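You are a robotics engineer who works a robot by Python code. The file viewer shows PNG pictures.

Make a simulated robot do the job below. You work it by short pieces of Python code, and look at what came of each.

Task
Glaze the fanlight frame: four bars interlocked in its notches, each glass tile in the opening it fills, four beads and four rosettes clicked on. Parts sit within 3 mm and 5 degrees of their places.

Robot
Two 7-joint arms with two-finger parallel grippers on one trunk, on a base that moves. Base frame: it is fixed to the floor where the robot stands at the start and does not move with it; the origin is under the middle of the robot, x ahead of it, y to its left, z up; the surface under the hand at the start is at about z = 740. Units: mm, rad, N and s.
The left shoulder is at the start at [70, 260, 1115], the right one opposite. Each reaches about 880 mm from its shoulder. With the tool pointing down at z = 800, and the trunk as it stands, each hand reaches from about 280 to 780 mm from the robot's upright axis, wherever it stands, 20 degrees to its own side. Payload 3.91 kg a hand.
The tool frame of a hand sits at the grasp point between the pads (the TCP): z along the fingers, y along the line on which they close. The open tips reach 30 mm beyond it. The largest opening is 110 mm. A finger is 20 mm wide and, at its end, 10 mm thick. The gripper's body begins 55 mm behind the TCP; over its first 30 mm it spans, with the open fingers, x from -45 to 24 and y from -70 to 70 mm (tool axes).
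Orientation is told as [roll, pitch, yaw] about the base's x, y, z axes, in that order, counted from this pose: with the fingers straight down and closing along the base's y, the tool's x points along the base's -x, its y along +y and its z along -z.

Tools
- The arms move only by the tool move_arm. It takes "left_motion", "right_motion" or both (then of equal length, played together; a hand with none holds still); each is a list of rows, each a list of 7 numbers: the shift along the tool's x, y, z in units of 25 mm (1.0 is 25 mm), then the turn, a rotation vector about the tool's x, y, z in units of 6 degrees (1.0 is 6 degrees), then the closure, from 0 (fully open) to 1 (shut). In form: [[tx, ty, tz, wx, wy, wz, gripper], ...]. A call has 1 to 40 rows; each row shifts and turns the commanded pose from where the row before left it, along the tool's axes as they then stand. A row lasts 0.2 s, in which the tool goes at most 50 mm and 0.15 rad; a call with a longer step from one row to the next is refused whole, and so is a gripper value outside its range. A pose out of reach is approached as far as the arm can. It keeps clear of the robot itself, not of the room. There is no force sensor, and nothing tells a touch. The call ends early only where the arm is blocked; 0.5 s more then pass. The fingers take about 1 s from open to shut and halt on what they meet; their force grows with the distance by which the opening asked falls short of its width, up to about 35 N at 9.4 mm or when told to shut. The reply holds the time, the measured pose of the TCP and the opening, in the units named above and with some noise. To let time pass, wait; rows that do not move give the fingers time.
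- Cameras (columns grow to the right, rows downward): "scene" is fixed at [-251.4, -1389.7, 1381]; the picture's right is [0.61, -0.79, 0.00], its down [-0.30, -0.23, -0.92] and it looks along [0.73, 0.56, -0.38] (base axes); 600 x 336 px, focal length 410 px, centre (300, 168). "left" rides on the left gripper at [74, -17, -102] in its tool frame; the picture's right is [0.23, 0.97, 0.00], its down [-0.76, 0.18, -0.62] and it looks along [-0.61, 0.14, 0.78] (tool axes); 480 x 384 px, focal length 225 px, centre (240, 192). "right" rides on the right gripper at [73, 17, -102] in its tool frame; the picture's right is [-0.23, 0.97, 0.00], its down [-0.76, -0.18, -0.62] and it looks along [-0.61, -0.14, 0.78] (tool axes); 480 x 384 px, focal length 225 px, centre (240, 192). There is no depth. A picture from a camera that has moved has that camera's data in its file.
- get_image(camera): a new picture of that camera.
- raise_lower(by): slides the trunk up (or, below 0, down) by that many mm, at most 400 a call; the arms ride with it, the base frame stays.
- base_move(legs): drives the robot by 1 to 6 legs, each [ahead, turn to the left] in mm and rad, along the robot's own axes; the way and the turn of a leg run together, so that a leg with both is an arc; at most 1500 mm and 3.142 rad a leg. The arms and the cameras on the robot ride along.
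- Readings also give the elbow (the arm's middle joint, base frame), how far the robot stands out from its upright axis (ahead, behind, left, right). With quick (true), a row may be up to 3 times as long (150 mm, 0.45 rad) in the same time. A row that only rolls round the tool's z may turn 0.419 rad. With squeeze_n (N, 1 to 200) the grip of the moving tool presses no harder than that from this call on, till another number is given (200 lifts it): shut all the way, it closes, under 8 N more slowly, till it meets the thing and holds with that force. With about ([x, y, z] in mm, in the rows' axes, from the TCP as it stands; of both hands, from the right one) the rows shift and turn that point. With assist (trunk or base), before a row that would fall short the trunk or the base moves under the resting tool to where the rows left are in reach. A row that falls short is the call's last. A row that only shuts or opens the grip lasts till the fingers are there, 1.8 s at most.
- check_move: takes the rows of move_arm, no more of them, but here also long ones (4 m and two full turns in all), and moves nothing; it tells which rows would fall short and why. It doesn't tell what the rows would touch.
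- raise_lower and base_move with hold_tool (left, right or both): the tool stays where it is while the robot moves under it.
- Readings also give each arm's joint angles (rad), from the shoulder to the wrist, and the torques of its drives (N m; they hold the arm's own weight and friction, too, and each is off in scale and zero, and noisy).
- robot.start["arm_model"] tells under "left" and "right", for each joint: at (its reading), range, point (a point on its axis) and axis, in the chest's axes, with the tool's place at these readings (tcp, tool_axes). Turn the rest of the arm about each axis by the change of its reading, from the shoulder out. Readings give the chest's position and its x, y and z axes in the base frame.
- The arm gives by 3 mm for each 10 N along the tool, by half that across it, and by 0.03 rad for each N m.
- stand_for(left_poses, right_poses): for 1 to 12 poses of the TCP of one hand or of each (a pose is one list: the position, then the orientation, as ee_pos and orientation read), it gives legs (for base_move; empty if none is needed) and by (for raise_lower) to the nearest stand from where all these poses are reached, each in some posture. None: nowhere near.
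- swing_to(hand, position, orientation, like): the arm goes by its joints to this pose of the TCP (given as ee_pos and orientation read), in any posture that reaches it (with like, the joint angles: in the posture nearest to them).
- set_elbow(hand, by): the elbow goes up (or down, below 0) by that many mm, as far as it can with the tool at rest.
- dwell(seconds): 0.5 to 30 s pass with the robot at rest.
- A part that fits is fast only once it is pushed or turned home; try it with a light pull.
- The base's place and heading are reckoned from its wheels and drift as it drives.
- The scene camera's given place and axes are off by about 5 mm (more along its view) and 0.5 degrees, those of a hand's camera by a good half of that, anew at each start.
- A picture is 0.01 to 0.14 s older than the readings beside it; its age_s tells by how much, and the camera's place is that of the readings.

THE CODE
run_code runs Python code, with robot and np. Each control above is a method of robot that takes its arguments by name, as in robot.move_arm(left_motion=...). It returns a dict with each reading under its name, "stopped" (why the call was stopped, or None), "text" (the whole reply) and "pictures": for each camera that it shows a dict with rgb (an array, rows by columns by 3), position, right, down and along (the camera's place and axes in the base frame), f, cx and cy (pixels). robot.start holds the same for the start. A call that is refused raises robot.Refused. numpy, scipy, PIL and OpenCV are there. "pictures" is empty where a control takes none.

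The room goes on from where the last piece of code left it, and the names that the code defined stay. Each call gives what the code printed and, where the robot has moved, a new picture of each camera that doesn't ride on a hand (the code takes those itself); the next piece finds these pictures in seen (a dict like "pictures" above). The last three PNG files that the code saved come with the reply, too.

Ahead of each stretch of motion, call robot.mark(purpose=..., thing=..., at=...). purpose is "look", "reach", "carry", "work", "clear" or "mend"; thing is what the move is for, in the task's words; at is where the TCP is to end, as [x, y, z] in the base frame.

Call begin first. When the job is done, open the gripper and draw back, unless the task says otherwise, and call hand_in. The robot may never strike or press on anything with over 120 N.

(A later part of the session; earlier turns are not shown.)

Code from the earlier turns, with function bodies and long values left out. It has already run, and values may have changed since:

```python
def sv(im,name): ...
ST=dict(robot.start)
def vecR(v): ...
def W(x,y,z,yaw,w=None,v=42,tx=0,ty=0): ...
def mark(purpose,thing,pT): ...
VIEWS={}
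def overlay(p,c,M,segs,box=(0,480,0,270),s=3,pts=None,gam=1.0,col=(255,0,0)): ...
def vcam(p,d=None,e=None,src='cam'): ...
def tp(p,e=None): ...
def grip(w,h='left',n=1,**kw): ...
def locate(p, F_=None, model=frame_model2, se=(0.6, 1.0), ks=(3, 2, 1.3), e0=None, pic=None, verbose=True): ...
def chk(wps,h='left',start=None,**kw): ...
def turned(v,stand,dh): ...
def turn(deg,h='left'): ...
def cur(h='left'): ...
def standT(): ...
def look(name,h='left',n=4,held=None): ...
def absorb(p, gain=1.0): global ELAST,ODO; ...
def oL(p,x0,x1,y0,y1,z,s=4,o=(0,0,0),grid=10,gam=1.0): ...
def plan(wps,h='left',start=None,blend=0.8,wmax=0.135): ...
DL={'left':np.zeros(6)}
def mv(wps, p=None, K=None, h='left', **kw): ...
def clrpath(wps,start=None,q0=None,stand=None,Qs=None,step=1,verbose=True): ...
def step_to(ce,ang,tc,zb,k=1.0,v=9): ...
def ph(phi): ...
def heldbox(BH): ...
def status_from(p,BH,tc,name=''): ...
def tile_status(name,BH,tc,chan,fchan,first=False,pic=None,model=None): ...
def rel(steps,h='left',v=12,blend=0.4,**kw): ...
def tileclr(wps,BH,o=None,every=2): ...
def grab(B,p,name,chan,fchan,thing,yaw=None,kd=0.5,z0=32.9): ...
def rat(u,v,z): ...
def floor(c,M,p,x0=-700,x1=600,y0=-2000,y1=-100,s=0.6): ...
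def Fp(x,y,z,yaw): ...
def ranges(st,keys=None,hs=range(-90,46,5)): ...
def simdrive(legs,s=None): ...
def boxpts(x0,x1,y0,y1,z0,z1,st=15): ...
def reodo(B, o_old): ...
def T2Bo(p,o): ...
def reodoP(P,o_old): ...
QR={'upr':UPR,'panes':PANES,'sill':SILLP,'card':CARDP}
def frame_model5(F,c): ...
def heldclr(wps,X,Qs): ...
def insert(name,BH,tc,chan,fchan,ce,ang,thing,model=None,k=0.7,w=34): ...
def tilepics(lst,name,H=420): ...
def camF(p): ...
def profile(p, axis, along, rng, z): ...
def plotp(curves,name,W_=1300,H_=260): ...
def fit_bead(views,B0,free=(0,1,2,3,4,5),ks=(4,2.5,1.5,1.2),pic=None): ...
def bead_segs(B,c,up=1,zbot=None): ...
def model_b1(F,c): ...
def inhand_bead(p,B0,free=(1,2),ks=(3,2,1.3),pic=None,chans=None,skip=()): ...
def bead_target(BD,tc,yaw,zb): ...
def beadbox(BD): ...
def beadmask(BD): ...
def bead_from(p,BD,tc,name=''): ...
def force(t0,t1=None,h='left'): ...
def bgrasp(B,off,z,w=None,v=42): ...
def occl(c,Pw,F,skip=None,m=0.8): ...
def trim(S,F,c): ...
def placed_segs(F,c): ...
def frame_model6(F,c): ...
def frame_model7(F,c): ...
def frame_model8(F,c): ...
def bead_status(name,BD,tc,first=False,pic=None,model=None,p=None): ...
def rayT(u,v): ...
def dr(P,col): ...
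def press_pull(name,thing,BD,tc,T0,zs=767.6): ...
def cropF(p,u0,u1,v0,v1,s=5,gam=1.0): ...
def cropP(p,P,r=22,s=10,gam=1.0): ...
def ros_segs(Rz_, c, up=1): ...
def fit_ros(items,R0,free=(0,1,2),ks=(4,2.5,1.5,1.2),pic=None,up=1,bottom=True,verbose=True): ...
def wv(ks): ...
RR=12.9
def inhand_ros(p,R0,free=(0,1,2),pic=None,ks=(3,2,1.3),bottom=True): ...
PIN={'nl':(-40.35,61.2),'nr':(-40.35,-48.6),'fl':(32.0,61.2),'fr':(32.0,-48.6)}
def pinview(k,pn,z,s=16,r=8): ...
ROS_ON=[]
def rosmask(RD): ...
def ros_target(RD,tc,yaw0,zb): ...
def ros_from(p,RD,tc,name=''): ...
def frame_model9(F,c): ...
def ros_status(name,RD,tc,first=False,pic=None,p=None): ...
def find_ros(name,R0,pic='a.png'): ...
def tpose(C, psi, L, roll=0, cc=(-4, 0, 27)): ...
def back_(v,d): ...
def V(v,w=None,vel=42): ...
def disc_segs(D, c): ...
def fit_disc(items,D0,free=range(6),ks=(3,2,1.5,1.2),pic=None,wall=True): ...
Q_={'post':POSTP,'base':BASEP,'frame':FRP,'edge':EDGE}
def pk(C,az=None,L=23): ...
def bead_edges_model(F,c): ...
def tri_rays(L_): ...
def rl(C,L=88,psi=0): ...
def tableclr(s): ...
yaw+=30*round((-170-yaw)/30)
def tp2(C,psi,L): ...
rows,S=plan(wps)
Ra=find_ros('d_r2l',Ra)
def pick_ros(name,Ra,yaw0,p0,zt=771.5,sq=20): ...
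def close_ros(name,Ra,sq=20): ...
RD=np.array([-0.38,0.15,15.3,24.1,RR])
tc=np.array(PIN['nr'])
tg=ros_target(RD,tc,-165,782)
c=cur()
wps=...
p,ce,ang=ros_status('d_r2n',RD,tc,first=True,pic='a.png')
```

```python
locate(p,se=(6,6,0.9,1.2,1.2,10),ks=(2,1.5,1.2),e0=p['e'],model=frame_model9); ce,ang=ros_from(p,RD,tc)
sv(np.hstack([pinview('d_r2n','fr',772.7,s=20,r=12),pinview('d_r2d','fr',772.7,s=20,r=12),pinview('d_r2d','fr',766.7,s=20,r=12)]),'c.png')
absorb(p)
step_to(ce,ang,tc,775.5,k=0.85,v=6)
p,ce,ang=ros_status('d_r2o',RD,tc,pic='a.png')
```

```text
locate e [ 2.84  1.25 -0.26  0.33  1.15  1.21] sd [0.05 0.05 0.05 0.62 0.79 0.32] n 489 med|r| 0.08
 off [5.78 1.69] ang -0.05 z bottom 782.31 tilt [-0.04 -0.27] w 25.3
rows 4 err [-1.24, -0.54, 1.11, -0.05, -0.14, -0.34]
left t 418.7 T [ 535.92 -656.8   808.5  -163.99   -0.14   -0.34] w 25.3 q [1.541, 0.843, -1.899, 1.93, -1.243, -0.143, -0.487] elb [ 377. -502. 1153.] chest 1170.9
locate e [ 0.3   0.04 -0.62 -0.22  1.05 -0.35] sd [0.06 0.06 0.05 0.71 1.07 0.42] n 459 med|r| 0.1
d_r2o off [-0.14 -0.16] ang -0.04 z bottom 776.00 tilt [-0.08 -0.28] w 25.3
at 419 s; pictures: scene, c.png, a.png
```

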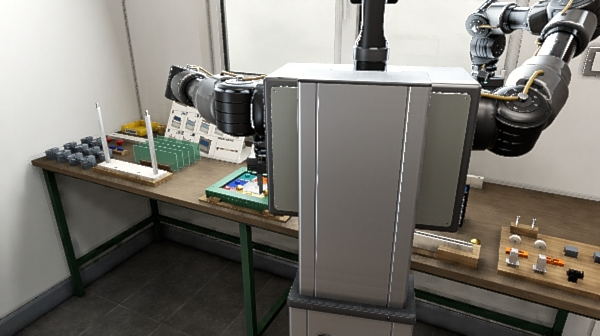

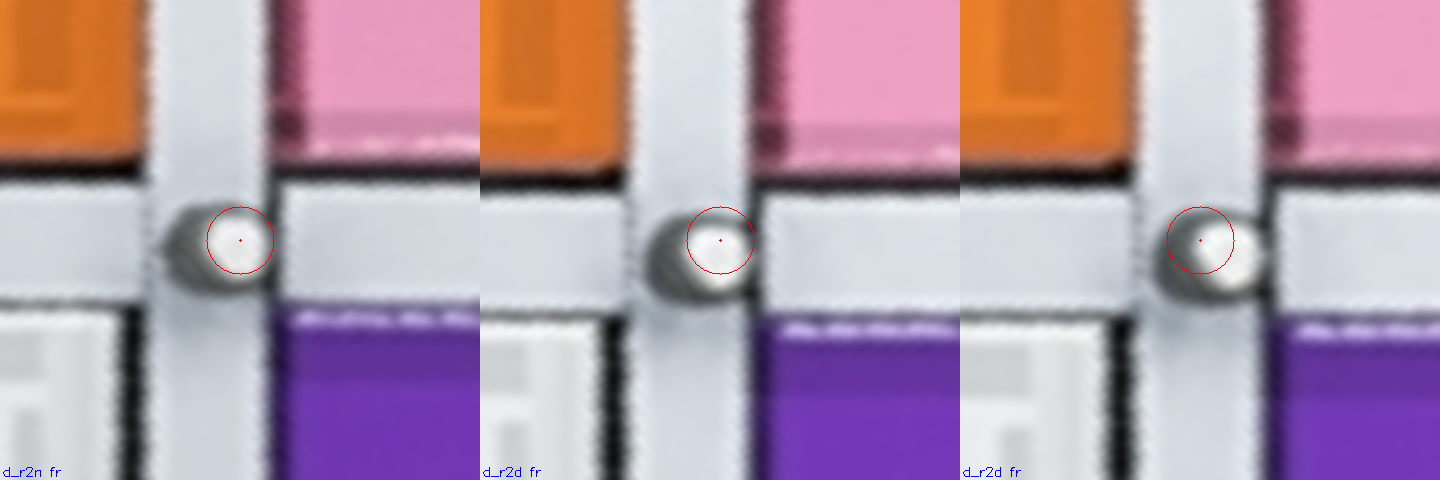

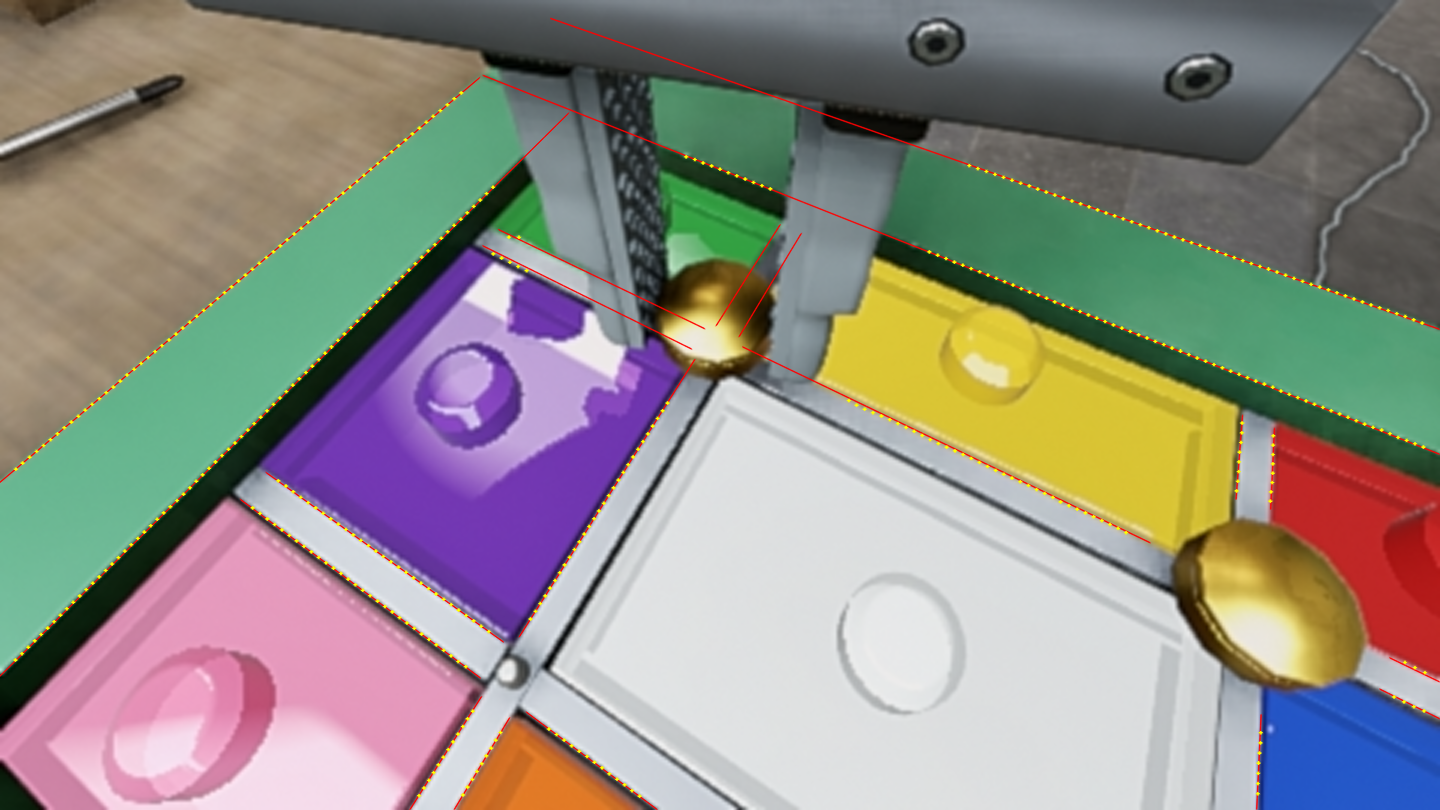

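```python
def ros_status(name,RD,tc,first=False,pic=None,p=None):
    p=look(name,held=rosmask(RD)) if p is None else p
    if first:
        locate(p,se=(6,6,0.9,1.2,1.2,10),ks=(6,4),model=lambda F,c: placed_segs(F,c),verbose=False)
        locate(p,se=(6,6,0.9,1.2,1.2,10),ks=(3,2,1.5,1.2),e0=p['e'],model=frame_model9,pic=pic)
    else: locate(p,se=(1.5,1.5,0.9,2,2,3),ks=(2.5,1.5,1.2),model=frame_model9,pic=pic)
    return (p,*ros_from(p,RD,tc,name))
def seat_ros(name,thing,ce,pull=3.0):
    T0=np.array(ST['left_joint torques']); d=(tc-ce[:2])*0.5
    rel([(d[0],d[1],-2),(d[0],d[1],769.6-ce[2])],v=4,extra=1); f0=force(T0); print('entry',f0)
    p,ce,ang=ros_status(name+'_in',RD,tc,pic='a.png')
    if ce[2]>771.0: return p,ce,ang,T0
    z0=ce[2]; mark('work',thing+': press home',cur())
    dn=z0-767.1+8.5
    rel([(0,0,-3),(0,0,-dn)],v=5,extra=2); print('press',force(T0))
    p,ce,ang=ros_status(name+'_pr',RD,tc)
    if ce[2]<767.8:
        mark('work',thing+': light pull to check the click',cur())
        up=ce[2]-(z0-dn)+pull
        rel([(0,0,7),(0,0,up)],v=5,extra=2); print('pull',force(T0),'up',up)
        p,ce,ang=ros_status(name+'_pu',RD,tc,pic='a.png'); inhand_ros(p,RD,bottom=False,pic='b.png')
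    return p,ce,ang,T0
p,ce,ang,T0=seat_ros('d_r2','rosette 2',ce,pull=2.2)
```

```text
rows 4 err [1.03, -0.65, -1.1, 0.06, -0.09, -0.5]
left t 419.6 T [ 537.02 -657.37  801.   -163.93   -0.09   -0.5 ] w 25.3 q [1.525, 0.84, -1.901, 1.922, -1.232, -0.155, -0.494] elb [ 374. -504. 1150.] chest 1170.9
entry [-2.17 -0.7  -0.8   0.07 -0.07  0.03]
locate e [ 0.05 -0.13 -0.16  0.34  1.13 -0.94] sd [0.05 0.05 0.05 0.69 1.06 0.45] n 444 med|r| 0.1
d_r2_in off [-0.   -0.11] ang -0.03 z bottom 769.63 tilt [ 0.01 -0.4 ] w 25.3
rows 5 err [-0.78, 0.18, 8.63, 0.0, 0.06, -0.64]
left t 420.7 T [ 536.24 -657.19  798.6  -163.93    0.06   -0.64] w 25.4 q [1.517, 0.838, -1.899, 1.911, -1.225, -0.162, -0.504] elb [ 379. -505. 1145.] chest 1170.4
press [ -2.39  -3.26 -20.66  -0.14  -0.15   0.04]
locate e [ 0.59 -0.29 -0.13  0.53  0.89 -0.64] sd [0.05 0.05 0.05 0.69 1.08 0.47] n 429 med|r| 0.11
d_r2_pr off [ 0.43 -0.21] ang -0.02 z bottom 767.27 tilt [ 0.09 -0.62] w 25.4
rows 5 err [0.12, 0.07, -10.87, 0.11, -0.15, -0.52]
left t 421.8 T [ 536.36 -657.11  798.6  -163.82   -0.15   -0.52] w 25.3 q [1.518, 0.84, -1.897, 1.92, -1.23, -0.162, -0.496] elb [ 374. -505. 1147.] chest 1170.3
pull [-2.7  -0.15  2.22 -0.08  0.01 -0.  ] up 10.865828378736818
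locate e [ 0.69  0.39  0.23  1.7   0.62 -1.61] sd [0.05 0.05 0.05 0.68 1.08 0.47] n 430 med|r| 0.11
d_r2_pu off [ 0.4  -0.16] ang -0.03 z bottom 767.28 tilt [ 0.02 -0.43] w 25.3
rosette [-0.84  0.27 16.08 24.1  12.9 ] n 52 rms 0.38
at 422 s; pictures: scene, a.png, b.png
```

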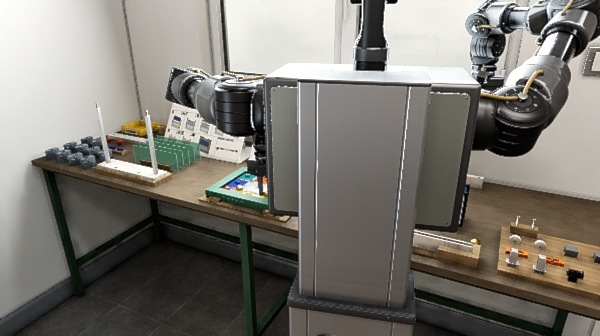

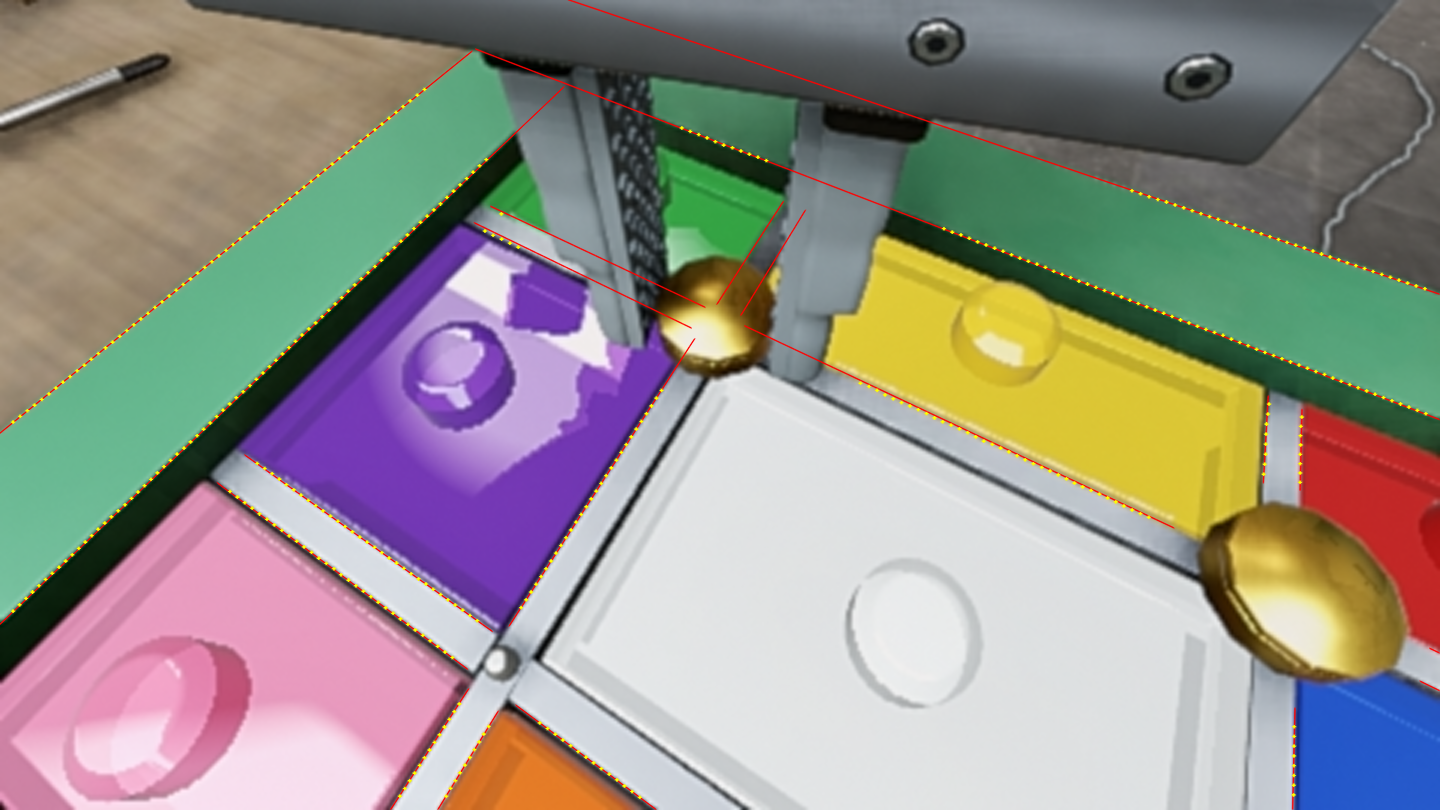

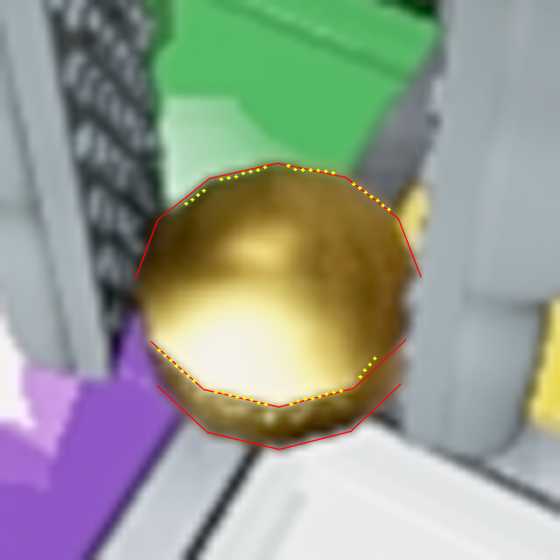

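```python
ROS_ON.append('nr'); c=cur(); st=standT()
wps=[W(c[0],c[1],c[2]+30,c[3],w=33,v=22),W(590,-690,880,-140,w=40),W(680,-780,905,-85)]
o=clrpath(wps,Qs=QR); v,_=turned(wps[-1]['v6'],st,-17); print(v)
w2=[W(785,-1020,905,-92),W(791,-1075,885,-90,v=25)]
o2=clrpath(w2,start=v,q0=o[-1][1],stand=(st[0],st[1],np.rad2deg(st[2])-17,st[3]),Qs=QR)
clrpath([W(791,-1083,771,-90)],start=w2[-1]['v6'],q0=o2[-1][1],stand=(st[0],st[1],np.rad2deg(st[2])-17,st[3]),Qs=QR)
mark('clear','rosette 2',np.r_[c[0],c[1],c[2]+30])
grip(33)
mark('reach','rosette 3',np.r_[789,-1083,771])
DL['left']=np.zeros(6)
r=mv(wps); p=look('e_r2')
turn(-17.5)
r=mv(w2,extra=1)
p=look('d_r4'); print(tp(p))
Ra=find_ros('d_r4',[789,-1083])
sv(overlay(p,*vcam(p,None,None,'avg'),[]),'b.png')
sv(np.hstack([oL(p,690,930,-1220,-990,z,s=3,grid=10) for z in (746,857.6)]),'c.png')
```

```text
bad [] maxq2 0.81 margin [1.1, 0.71, 0.43, 0.56, 0.31, 1.73, 1.92] wall 893
   {'upr': [561, 346, 310, 296, 271], 'panes': [488, 341, 290, 234, 219], 'sill': [513, 343, 296, 288, 271], 'card': [449, 280, 225, 180, 156]} end q [1.87, 0.3, -2.13, 1.58, -1.1, 0.28, 1.08] P [[501, -650, 1262], [662, -792, 1169], [680, -780, 1095]]
[ 750.75 -940.67  905.   -102.      0.      0.  ]
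bad [] maxq2 0.3 margin [1.1, 0.31, 0.41, 0.94, 0.36, 1.56, 1.75] wall 1149
   {'upr': [324, 168, 92, 53, 40], 'panes': [322, 244, 179, 89, 85], 'sill': [386, 247, 185, 177, 165], 'card': [332, 247, 191, 153, 133]} end q [1.76, -0.09, -2.16, 1.08, -1.11, 0.44, 1.25] P [[625, -911, 1225], [759, -1085, 1145], [791, -1075, 1075]]
bad [] maxq2 -0.09 margin [1.2, 0.24, 0.41, 0.76, 0.35, 1.56, 1.75] wall 1296
   {'upr': [261, 84, 45, 53, 40], 'panes': [218, 137, 73, 21, 8], 'sill': [347, 196, 169, 177, 164], 'card': [292, 259, 226, 218, 156]} end q [1.49, -0.16, -2.12, 0.8, -1.11, 0.3, 1.08] P [[620, -937, 1124], [771, -1094, 1035], [791, -1083, 961]]
left t 422.6 T [ 535.6  -656.42  800.2  -163.93   -0.07    0.04] w 33.5 q [1.522, 0.833, -1.897, 1.913, -1.239, -0.152, -0.494] elb [ 378. -510. 1148.] chest 1170.4
rows 14 err [-0.66, -0.82, 0.0, 0.02, 0.27, 0.2]
left t 425.6 T [ 679.34 -780.82  905.    -84.98    0.27    0.2 ] w 40.5 q [1.799, 0.335, -1.997, 1.564, -1.227, 0.216, 1.042] elb [ 502. -640. 1243.] chest 1170.9
turned -17.13 stand [  183.5 -1103.4] -2.13
left t 427.7 T [ 751.87 -944.3   906.3  -102.51    0.      0.  ] w 40.5 q [1.799, 0.337, -1.995, 1.566, -1.227, 0.216, 1.04] elb [ 624. -757. 1244.] chest 1170.9
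rows 8 err [-0.5, -0.61, -2.4, -0.13, 0.63, 0.11]
left t 429.6 T [  790.5  -1075.61   882.6    -90.13     0.63     0.11] w 40.5 q [1.695, -0.063, -1.993, 1.033, -1.267, 0.323, 1.152] elb [ 636. -909. 1206.] chest 1170.9
[  790.33 -1076.11   882.82   -90.09     0.54     0.22]
blob [  790.   -1089.15   746.2 ] 411
rosette [  790.35 -1089.35     8.93   746.2     12.9 ] n 52 rms 0.12
at 430 s; pictures: scene, a.png, b.png, c.png
```

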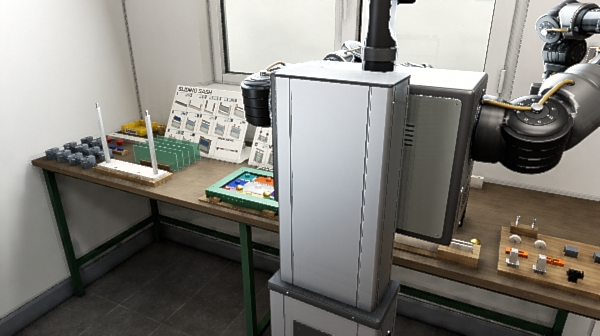

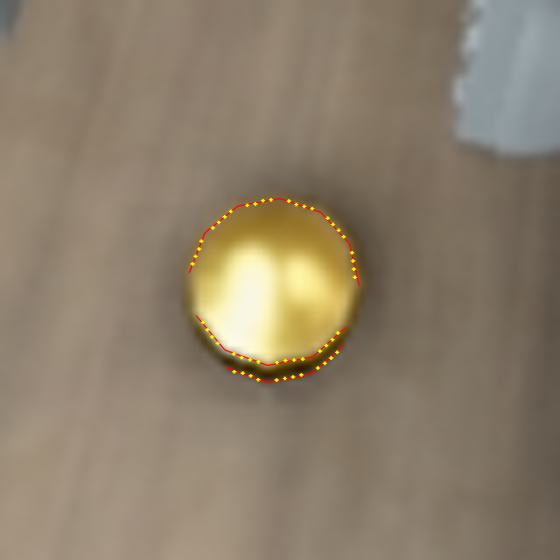

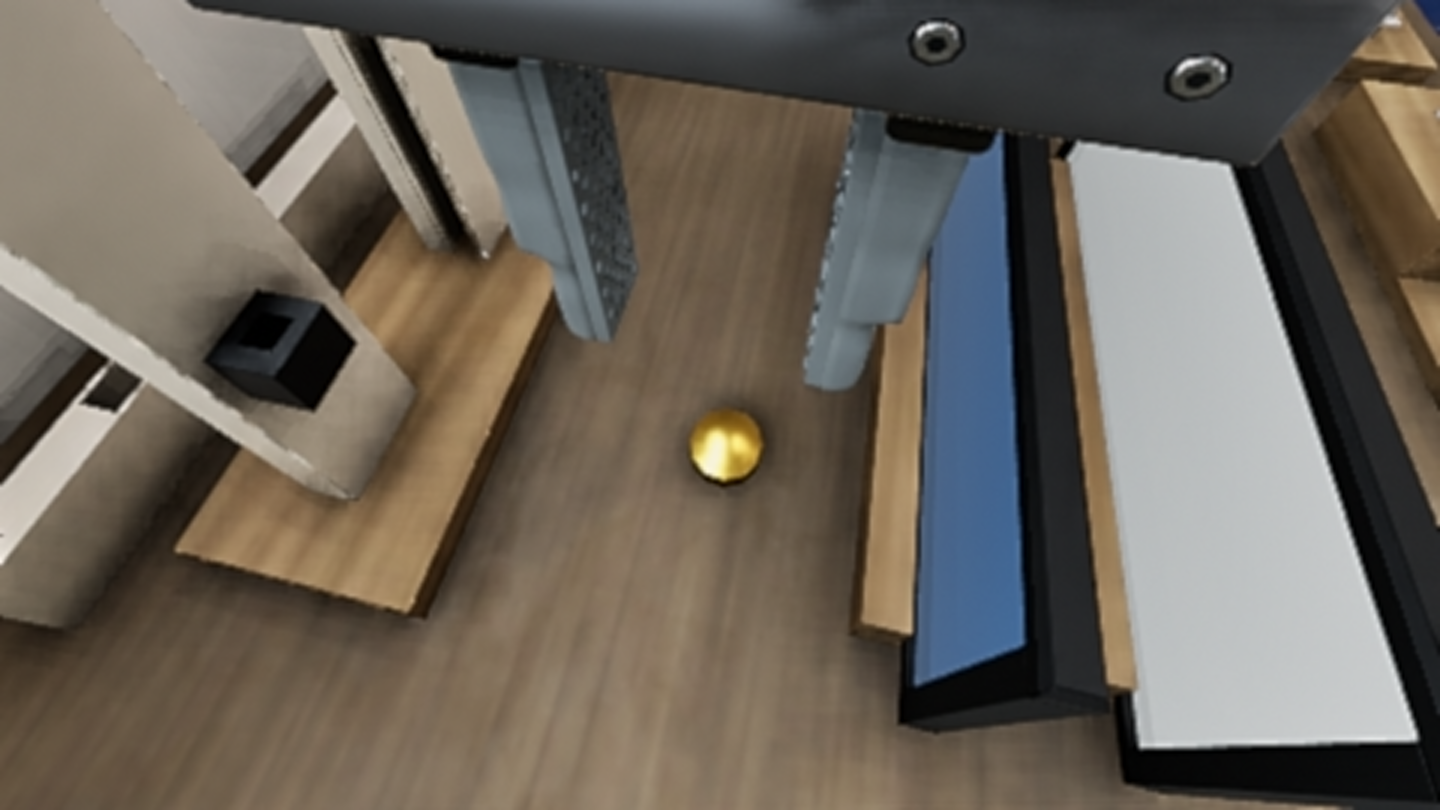

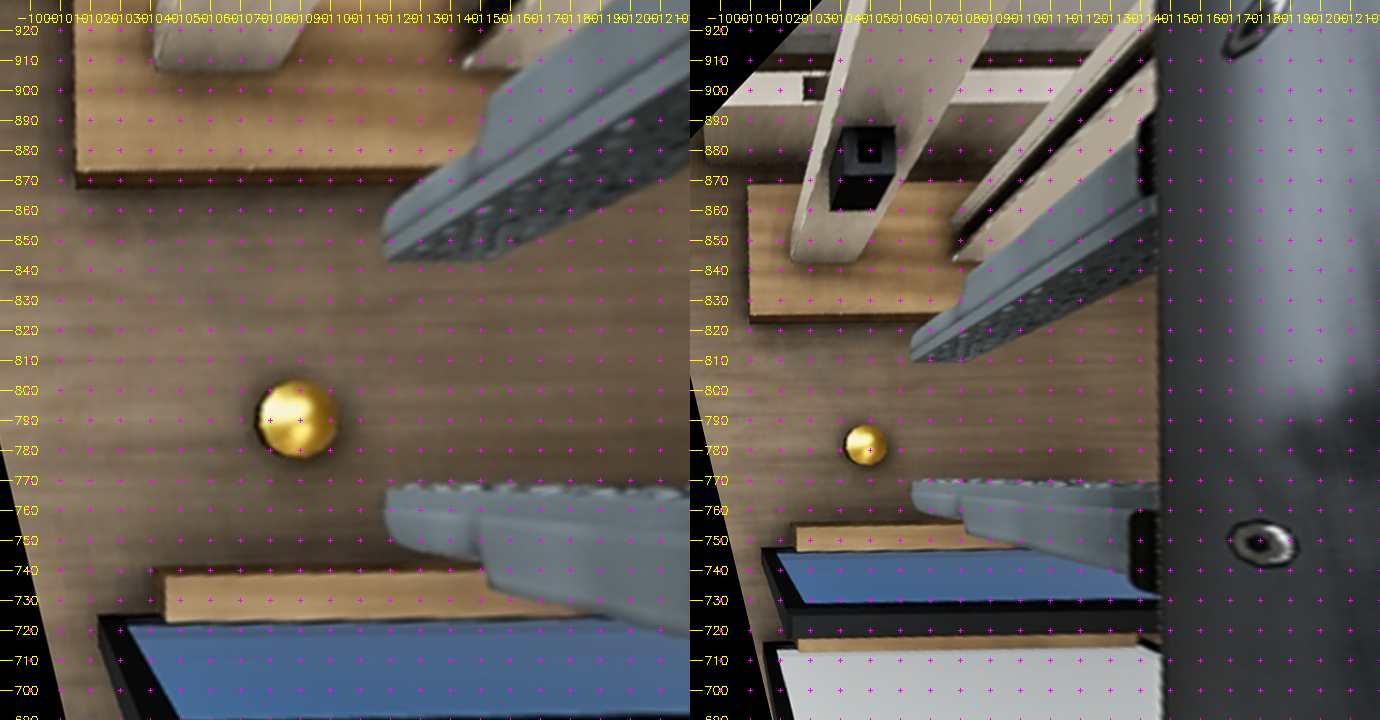

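```python
r=mv([W(Ra[0]+4,Ra[1]+3,835,-93,w=42,v=30),W(Ra[0]+4,Ra[1],802,-94,v=20)],p=VIEWS['d_r4'],extra=1)
p=look('d_r4a'); v=tp(p); print(v)
Ra=find_ros('d_r4a',Ra); Rb,_=fit_ros(wv(['d_r4a']),Ra,free=(0,1,2,3),ks=(1.5,1.2))
sv(np.hstack([oL(p,690,830,-1160,-1000,z,s=4,grid=10) for z in (746,857.6)]),'c.png')
```

```text
rows 7 err [-0.48, -1.54, 1.8, -0.09, 0.1, -0.24]
left t 431.0 T [  793.87 -1090.89   803.8    -94.09     0.1     -0.24] w 42.6 q [1.546, -0.14, -2.077, 0.866, -1.159, 0.295, 1.04] elb [ 624. -936. 1145.] chest 1170.9
[  794.24 -1090.96   804.11   -94.07     0.08    -0.16]
blob [  790.33 -1091.05   746.2 ] 724
rosette [  790.69 -1091.27     7.66   746.2     12.9 ] n 86 rms 0.23
rosette [  790.59 -1090.54     9.93   747.81    12.9 ] n 86 rms 0.17
at 431 s; pictures: scene, a.png, c.png
```

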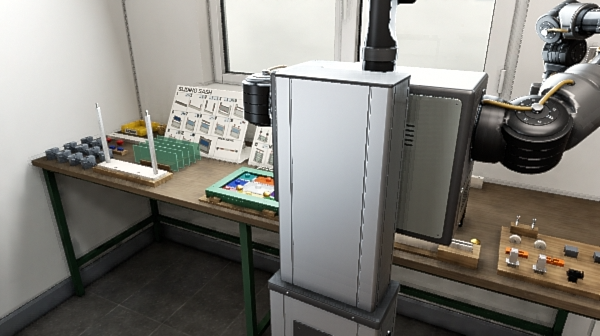

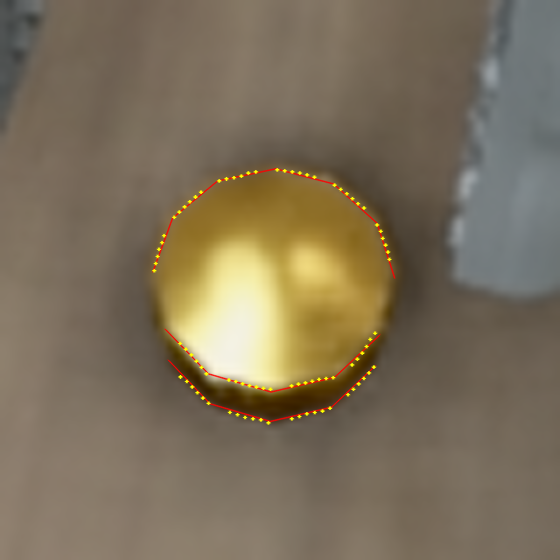

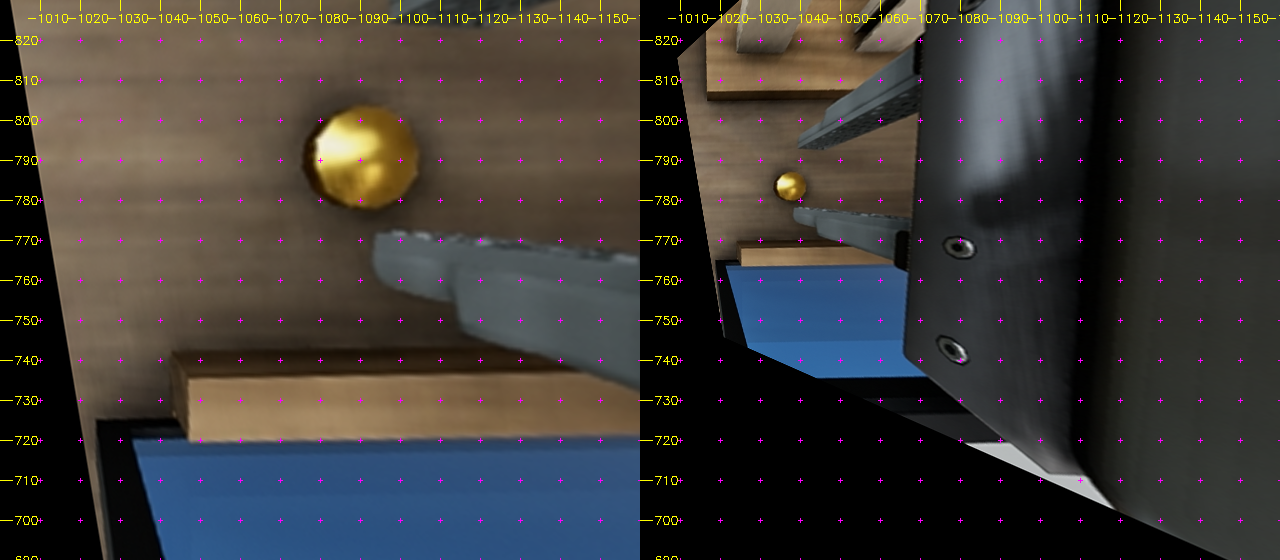

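```python
T0=np.array(ST['left_joint torques'])
rel([(-0.6,0,-16,-0.8),(-0.6,0,-32.4,-0.8)],v=12,extra=1); print(force(T0))
def close_ros(name,Ra,sq=20,lim=3.5):
    p=look(name+'b'); v=tp(p); print(v)
    Rb,_=fit_ros(wv([name+'b']),Ra,free=(0,1,2),ks=(4,2.5,1.5,1.2),pic='a.png')
    Rc,_=fit_ros(wv([name+'b']),Rb,free=(0,1,2,3),ks=(1.5,1.2))
    d=(Rc[:2]-v[:2])@vecR(v)[:2,:2]; dep=0.5*(2*v[2]-Rb[3]-Rc[3]); print('in tool',d,v[2]-Rb[3],v[2]-Rc[3])
    if np.abs(d).max()<lim and 23.0<dep<25.2:
        grip(0,squeeze_n=sq); p=look(name+'c')
        RD=inhand_ros(p,[d[0],0.2,15,dep,RR],pic='b.png'); R2_=inhand_ros(p,RD,free=(0,1,2,3),ks=(1.5,1.2)); return RD,R2_
    return None,(d,dep)
RDa,RDb=close_ros('d_r4',Ra,lim=5.5)
```

```text
rows 5 err [0.1, 0.95, -0.8, 0.28, 0.04, -0.18]
left t 432.3 T [  793.37 -1089.95   770.6    -94.6      0.04    -0.18] w 42.5 q [1.48, -0.166, -2.115, 0.782, -1.119, 0.295, 0.998] elb [ 622. -945. 1122.] chest 1171.8
[-0.5  -0.88 -4.46  0.13  0.01 -0.04]
[  793.6  -1089.26   771.04   -94.66     0.04    -0.15]
rosette [  790.21 -1090.42     7.99   746.2     12.9 ] n 99 rms 0.37
rosette [  790.15 -1089.84     9.2    747.17    12.9 ] n 100 rms 0.34
in tool [-0.87 -3.4 ] 24.839132218155214 23.870747625282434
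left t 433.6 T [  792.77 -1090.33   770.5    -94.83    -0.06    -0.05] w 25.0 q [1.491, -0.173, -2.164, 0.796, -1.082, 0.332, 1.03] elb [ 621. -945. 1126.] chest 1172.5
rosette [-0.71  0.27 17.94 24.35 12.9 ] n 78 rms 0.34
rosette [-0.1   0.15 17.26 23.31 12.9 ] n 79 rms 0.3
at 434 s; pictures: scene, a.png, b.png
```

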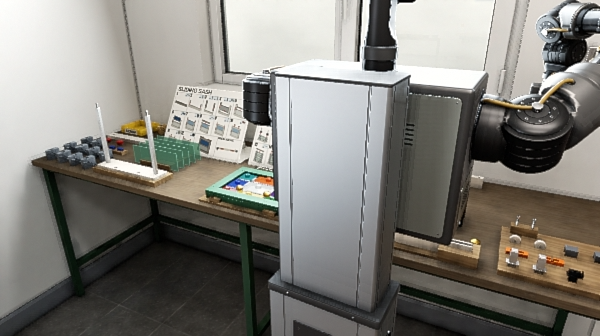

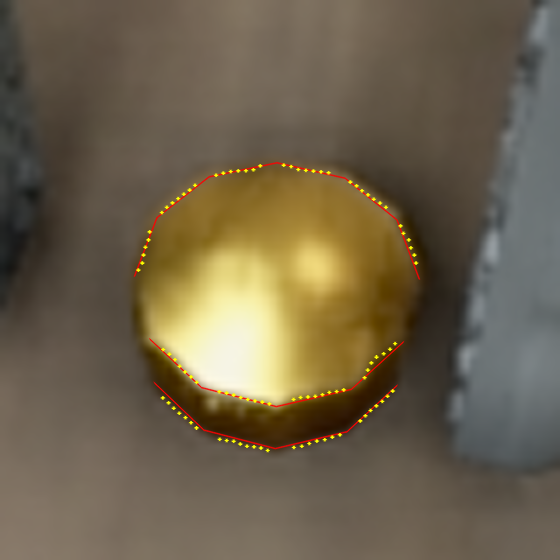

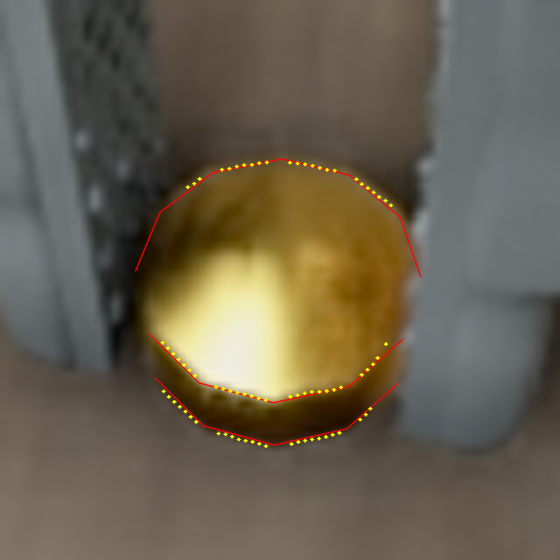

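```python
RD=np.array([-0.55,0.2,16.5,24.0,RR])
tc=np.array(PIN['fr']); tg=ros_target(RD,tc,-100,784); print(tg); c=cur()
wps=[W(c[0]+2,c[1],c[2]+20,c[3],v=15),W(c[0]+4,c[1]+25,830,c[3]+2,v=25),W(785,-955,838,-92,v=30),W(690,-830,838,-96,v=30),W(tg[0]+6,tg[1]-20,834,tg[3],v=30),W(*tg,v=16)]
clrpath(wps,Qs=QR); print(chk(wps))
rows,S=plan(wps); Hb=np.array([[x,y,z] for x in np.linspace(-45,24,8) for y in (-53,53) for z in (-55,-70,-85)])
def paneclr(s):
    P=s[:3]+Hb@vecR(s).T; d=np.maximum(np.maximum([715,-1262,738]-P,P-[727.5,-1020,858]),0); return np.linalg.norm(d,axis=1).min()
print([round(paneclr(s)) for s in S])
if min(paneclr(s) for s in S)>7:
    mark('carry','rosette 3',ros_target(RD,tc,-100,766.7))
    r=mv(wps,extra=1)
    p,ce,ang=ros_status('d_r4d',RD,tc,first=True,pic='a.png')
    if ST['left_width']>20: Rh=inhand_ros(p,RD,pic='b.png',bottom=False)
```

```text
[ 608.69 -654.94  816.   -102.72]
bad [] maxq2 1.19 margin [1.24, 0.26, 0.46, 0.53, 0.21, 1.7, 1.86] wall 896
   {'upr': [255, 82, 41, 48, 35], 'panes': [217, 138, 74, 23, 10], 'sill': [341, 192, 165, 172, 164], 'card': [288, 192, 144, 108, 87]} end q [1.55, 1.19, -1.9, 1.94, -1.25, -0.13, 0.54] P [[442, -511, 1159], [616, -648, 1083], [609, -655, 1006]]
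(22, 'every row is in reach')
[9, 9, 10, 12, 22, 30, 32, 33, 39, 56, 79, 107, 120, 138, 161, 186, 212, 239, 267, 292, 307, 315, 316]
rows 23 err [1.74, -1.4, 3.4, -0.02, 0.47, 0.01]
left t 438.3 T [ 610.43 -656.33  819.4  -102.74    0.47    0.01] w 24.7 q [1.759, 1.145, -2.166, 1.965, -1.155, -0.093, 0.593] elb [ 451. -513. 1183.] chest 1167.0
locate e [-2.03  1.86 -0.6  -0.67 -1.46  0.46] sd [0.07 0.1  0.08 0.92 0.77 0.62] n 427 med|r| 0.16
d_r4d off [-0.28  1.24] ang 0.05 z bottom 787.18 tilt [ 0.52 -0.05] w 24.7
rosette [-0.5  -0.01 17.72 24.   12.9 ] n 51 rms 0.44
at 438 s; pictures: scene, a.png, b.png
```

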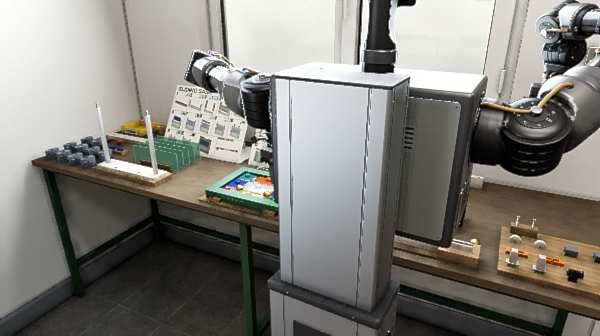

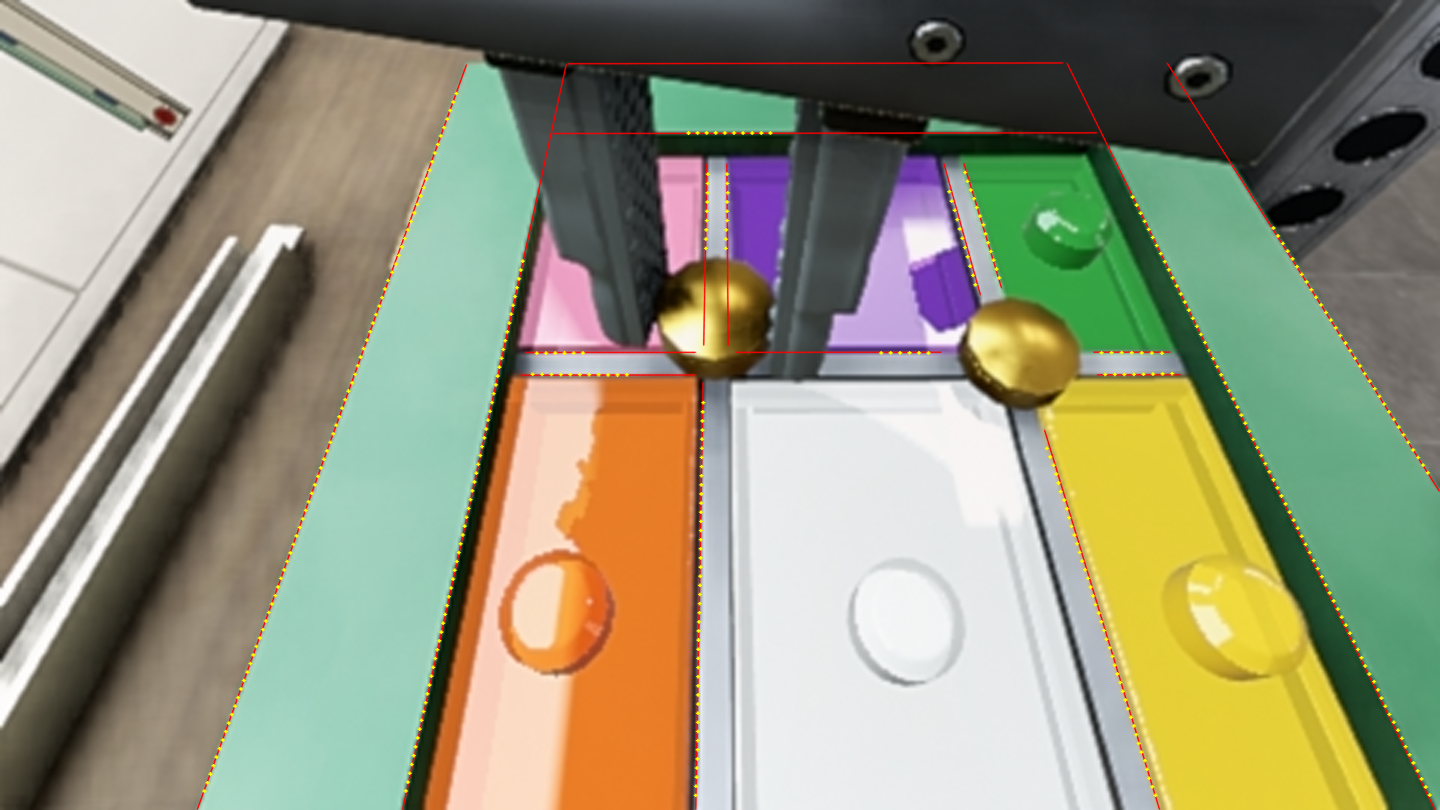

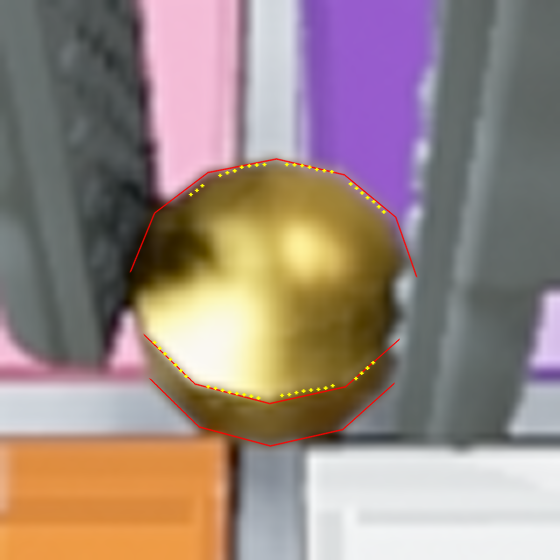

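```python
absorb(p)
step_to(ce,ang,tc,776.0,k=0.8,v=8)
p,ce,ang=ros_status('d_r4e',RD,tc,pic='a.png')
```

```text
rows 4 err [-1.65, 1.53, -1.52, 0.04, 0.47, 0.01]
left t 439.4 T [ 606.98 -653.93  806.7  -102.71    0.47    0.01] w 24.7 q [1.728, 1.138, -2.169, 1.95, -1.127, -0.108, 0.585] elb [ 453. -513. 1176.] chest 1167.0
locate e [ 1.14 -0.13 -0.02 -1.33 -1.    1.16] sd [0.07 0.11 0.08 1.27 0.84 0.63] n 400 med|r| 0.18
d_r4e off [-0.74  1.35] ang 0.13 z bottom 775.60 tilt [ 0.41 -0.08] w 24.7
at 439 s; pictures: scene, a.png
```

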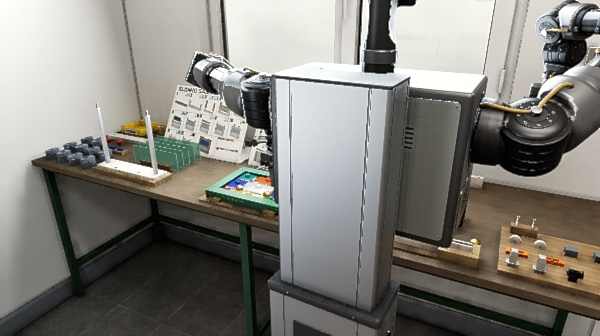

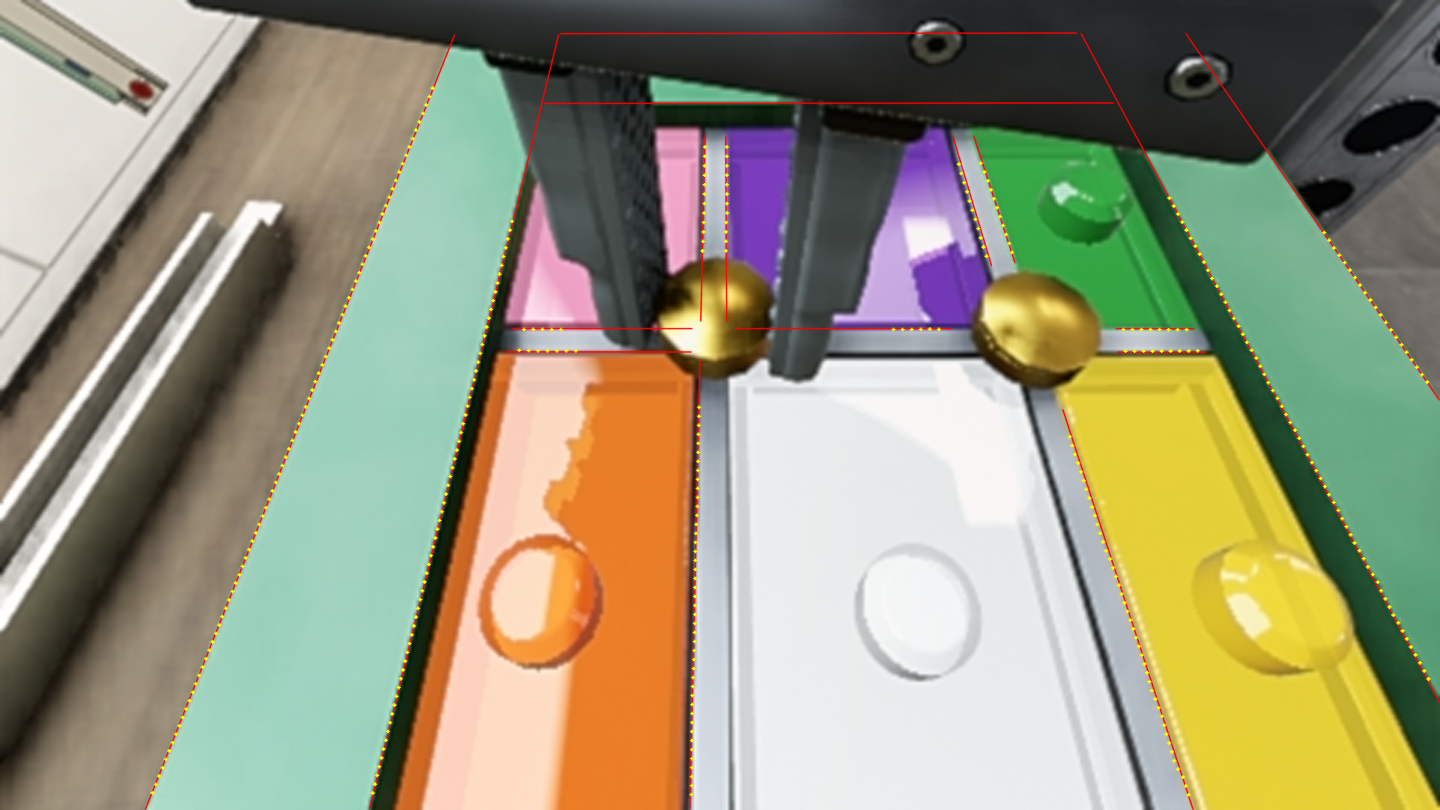

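```python
step_to(ce,ang,tc,774.0,k=0.9,v=4)
p,ce,ang=ros_status('d_r4f',RD,tc,pic='a.png')
if np.linalg.norm(ce[:2]-tc)<0.8: p,ce,ang,T0=seat_ros('d_r4','rosette 3',ce,pull=2.4)
```

```text
rows 3 err [-0.36, 0.82, 0.0, 0.12, 0.47, 0.01]
left t 440.1 T [ 607.3  -654.32  805.1  -102.71    0.47    0.01] w 24.7 q [1.723, 1.134, -2.168, 1.946, -1.124, -0.11, 0.585] elb [ 453. -517. 1175.] chest 1167.0
locate e [ 1.03 -0.07  0.46 -0.89 -1.69  2.03] sd [0.06 0.1  0.08 1.26 0.82 0.6 ] n 397 med|r| 0.17
d_r4f off [-0.19  0.36] ang 0.13 z bottom 774.16 tilt [ 0.4  -0.08] w 24.7
rows 3 err [0.75, 0.7, 0.36, -0.0, 0.36, 0.04]
left t 441.0 T [ 608.15 -653.8   800.9  -102.71    0.36    0.04] w 24.7 q [1.663, 1.145, -2.096, 1.936, -1.148, -0.122, 0.572] elb [ 453. -513. 1168.] chest 1166.9
entry [ 0.09  0.82  0.22 -0.02 -0.09  0.05]
locate e [ 1.   -0.61  0.1  -0.63 -1.71  2.03] sd [0.06 0.1  0.08 1.25 0.78 0.59] n 387 med|r| 0.16
d_r4_in off [0.   0.29] ang 0.13 z bottom 769.97 tilt [ 0.38 -0.08] w 24.7
rows 5 err [-0.61, -1.71, 7.87, 0.0, 0.58, -0.01]
left t 442.1 T [ 607.54 -655.5   797.4  -102.71    0.58   -0.01] w 24.7 q [1.649, 1.138, -2.094, 1.923, -1.141, -0.126, 0.567] elb [ 454. -513. 1168.] chest 1166.4
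press [  1.71  -0.69 -19.55  -0.17  -0.32   0.11]
locate e [ 0.86 -0.44  0.63 -0.85 -1.44  1.79] sd [0.06 0.09 0.07 1.24 0.76 0.59] n 383 med|r| 0.17
d_r4_pr off [-0.27 -0.33] ang 0.14 z bottom 767.46 tilt [ 0.59 -0.05] w 24.7
rows 5 err [-0.37, 0.6, -6.66, -0.0, 0.47, 0.01]
left t 443.3 T [ 607.17 -654.9   802.   -102.71    0.47    0.01] w 24.7 q [1.658, 1.145, -2.089, 1.937, -1.152, -0.126, 0.574] elb [ 452. -513. 1166.] chest 1166.7
pull [-1.27  0.7   1.83 -0.14 -0.19  0.06] up 11.25830938475749
locate e [ 0.64 -0.16 -0.79 -0.82 -2.46  0.65] sd [0.06 0.09 0.07 1.23 0.77 0.57] n 384 med|r| 0.15
d_r4_pu off [-0.39 -0.08] ang 0.10 z bottom 769.57 tilt [ 0.47 -0.11] w 24.7
rosette [-0.68  0.19 17.36 24.   12.9 ] n 49 rms 0.34
at 443 s; pictures: scene, a.png, b.png
```

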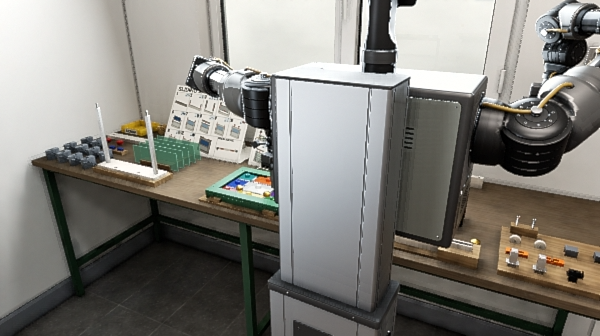

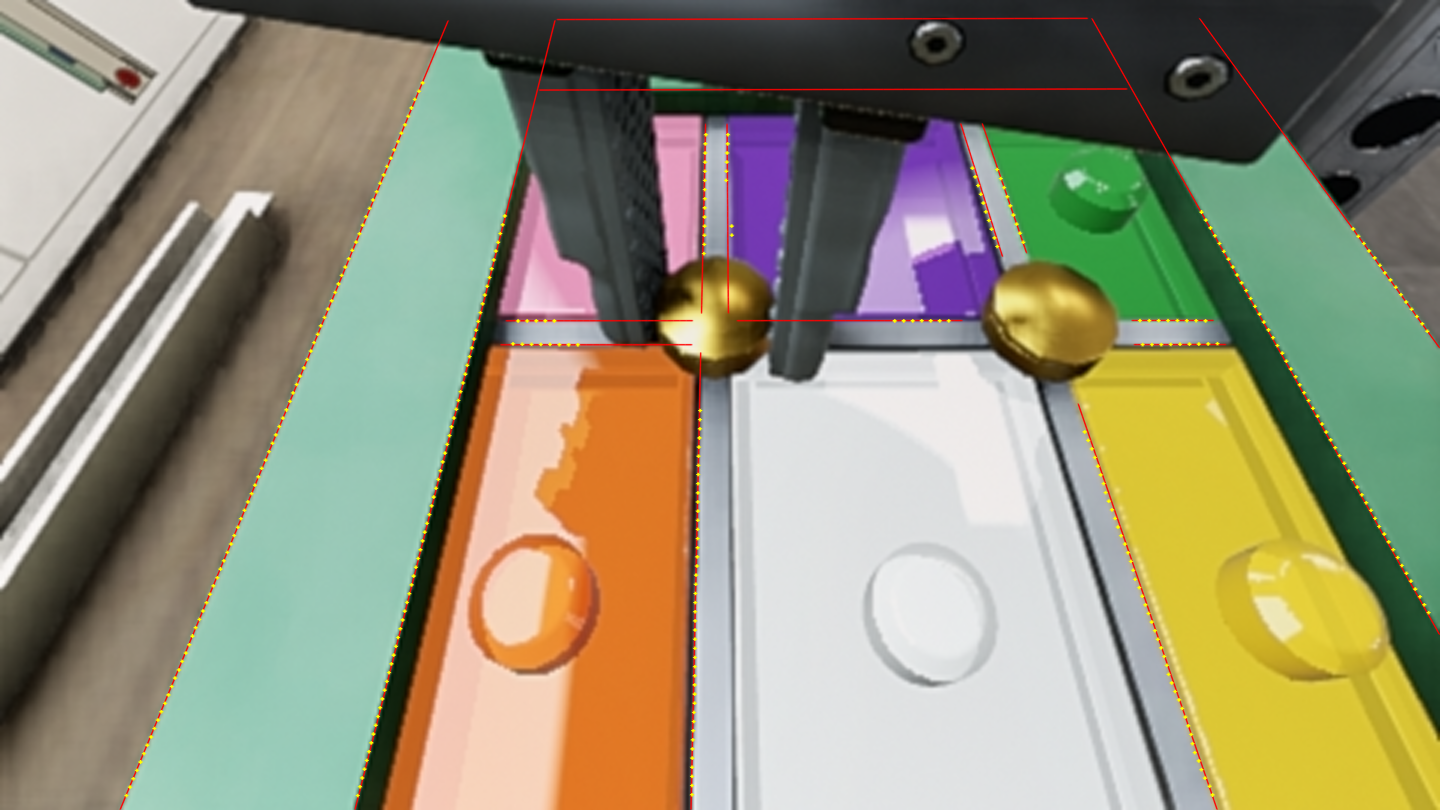

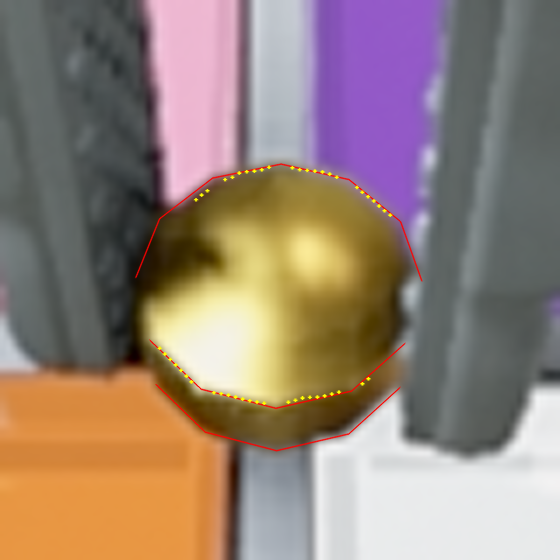

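```python
mark('mend','rosette 3: lift clear and press home again',cur())
rel([(0.2,0,6.5)],v=5,extra=1,squeeze_n=200)
p,ce,ang=ros_status('d_r4g',RD,tc); T0=np.array(ST['left_joint torques']); TQ=[T0]
if np.linalg.norm(ce[:2]-tc)<0.9:
    d=(tc-ce[:2])*0.5
    rel([(d[0],d[1],-2),(d[0],d[1],769.6-ce[2])],v=4,extra=1); print('entry',force(T0)); TQ.append(np.array(ST['left_joint torques']))
    p,ce,ang=ros_status('d_r4h',RD,tc)
    if ce[2]<771:
        T0=np.mean(TQ,0); z0=ce[2]; dn=z0-767.4+15.0; zc=z0-dn
        mark('work','rosette 3: press home',cur())
        rel([(0,0,-3),(0,0,-dn)],v=5,extra=2); print('press',force(T0))
        p,ce,ang=ros_status('d_r4i',RD,tc,pic='a.png'); inhand_ros(p,RD,bottom=False,pic='b.png')
```

```text
rows 4 err [2.04, -0.53, -0.1, -0.0, 0.45, -0.1]
left t 444.1 T [ 609.4  -655.43  808.4  -102.71    0.45   -0.1 ] w 24.6 q [1.672, 1.147, -2.082, 1.941, -1.168, -0.115, 0.578] elb [ 452. -512. 1170.] chest 1166.7
locate e [ 0.73 -0.06 -0.73 -1.8  -1.56  2.09] sd [0.07 0.11 0.08 1.27 0.86 0.64] n 393 med|r| 0.18
d_r4g off [1.6  0.06] ang 0.16 z bottom 776.05 tilt [ 0.38 -0.14] w 24.6
at 444 s; pictures: scene
```

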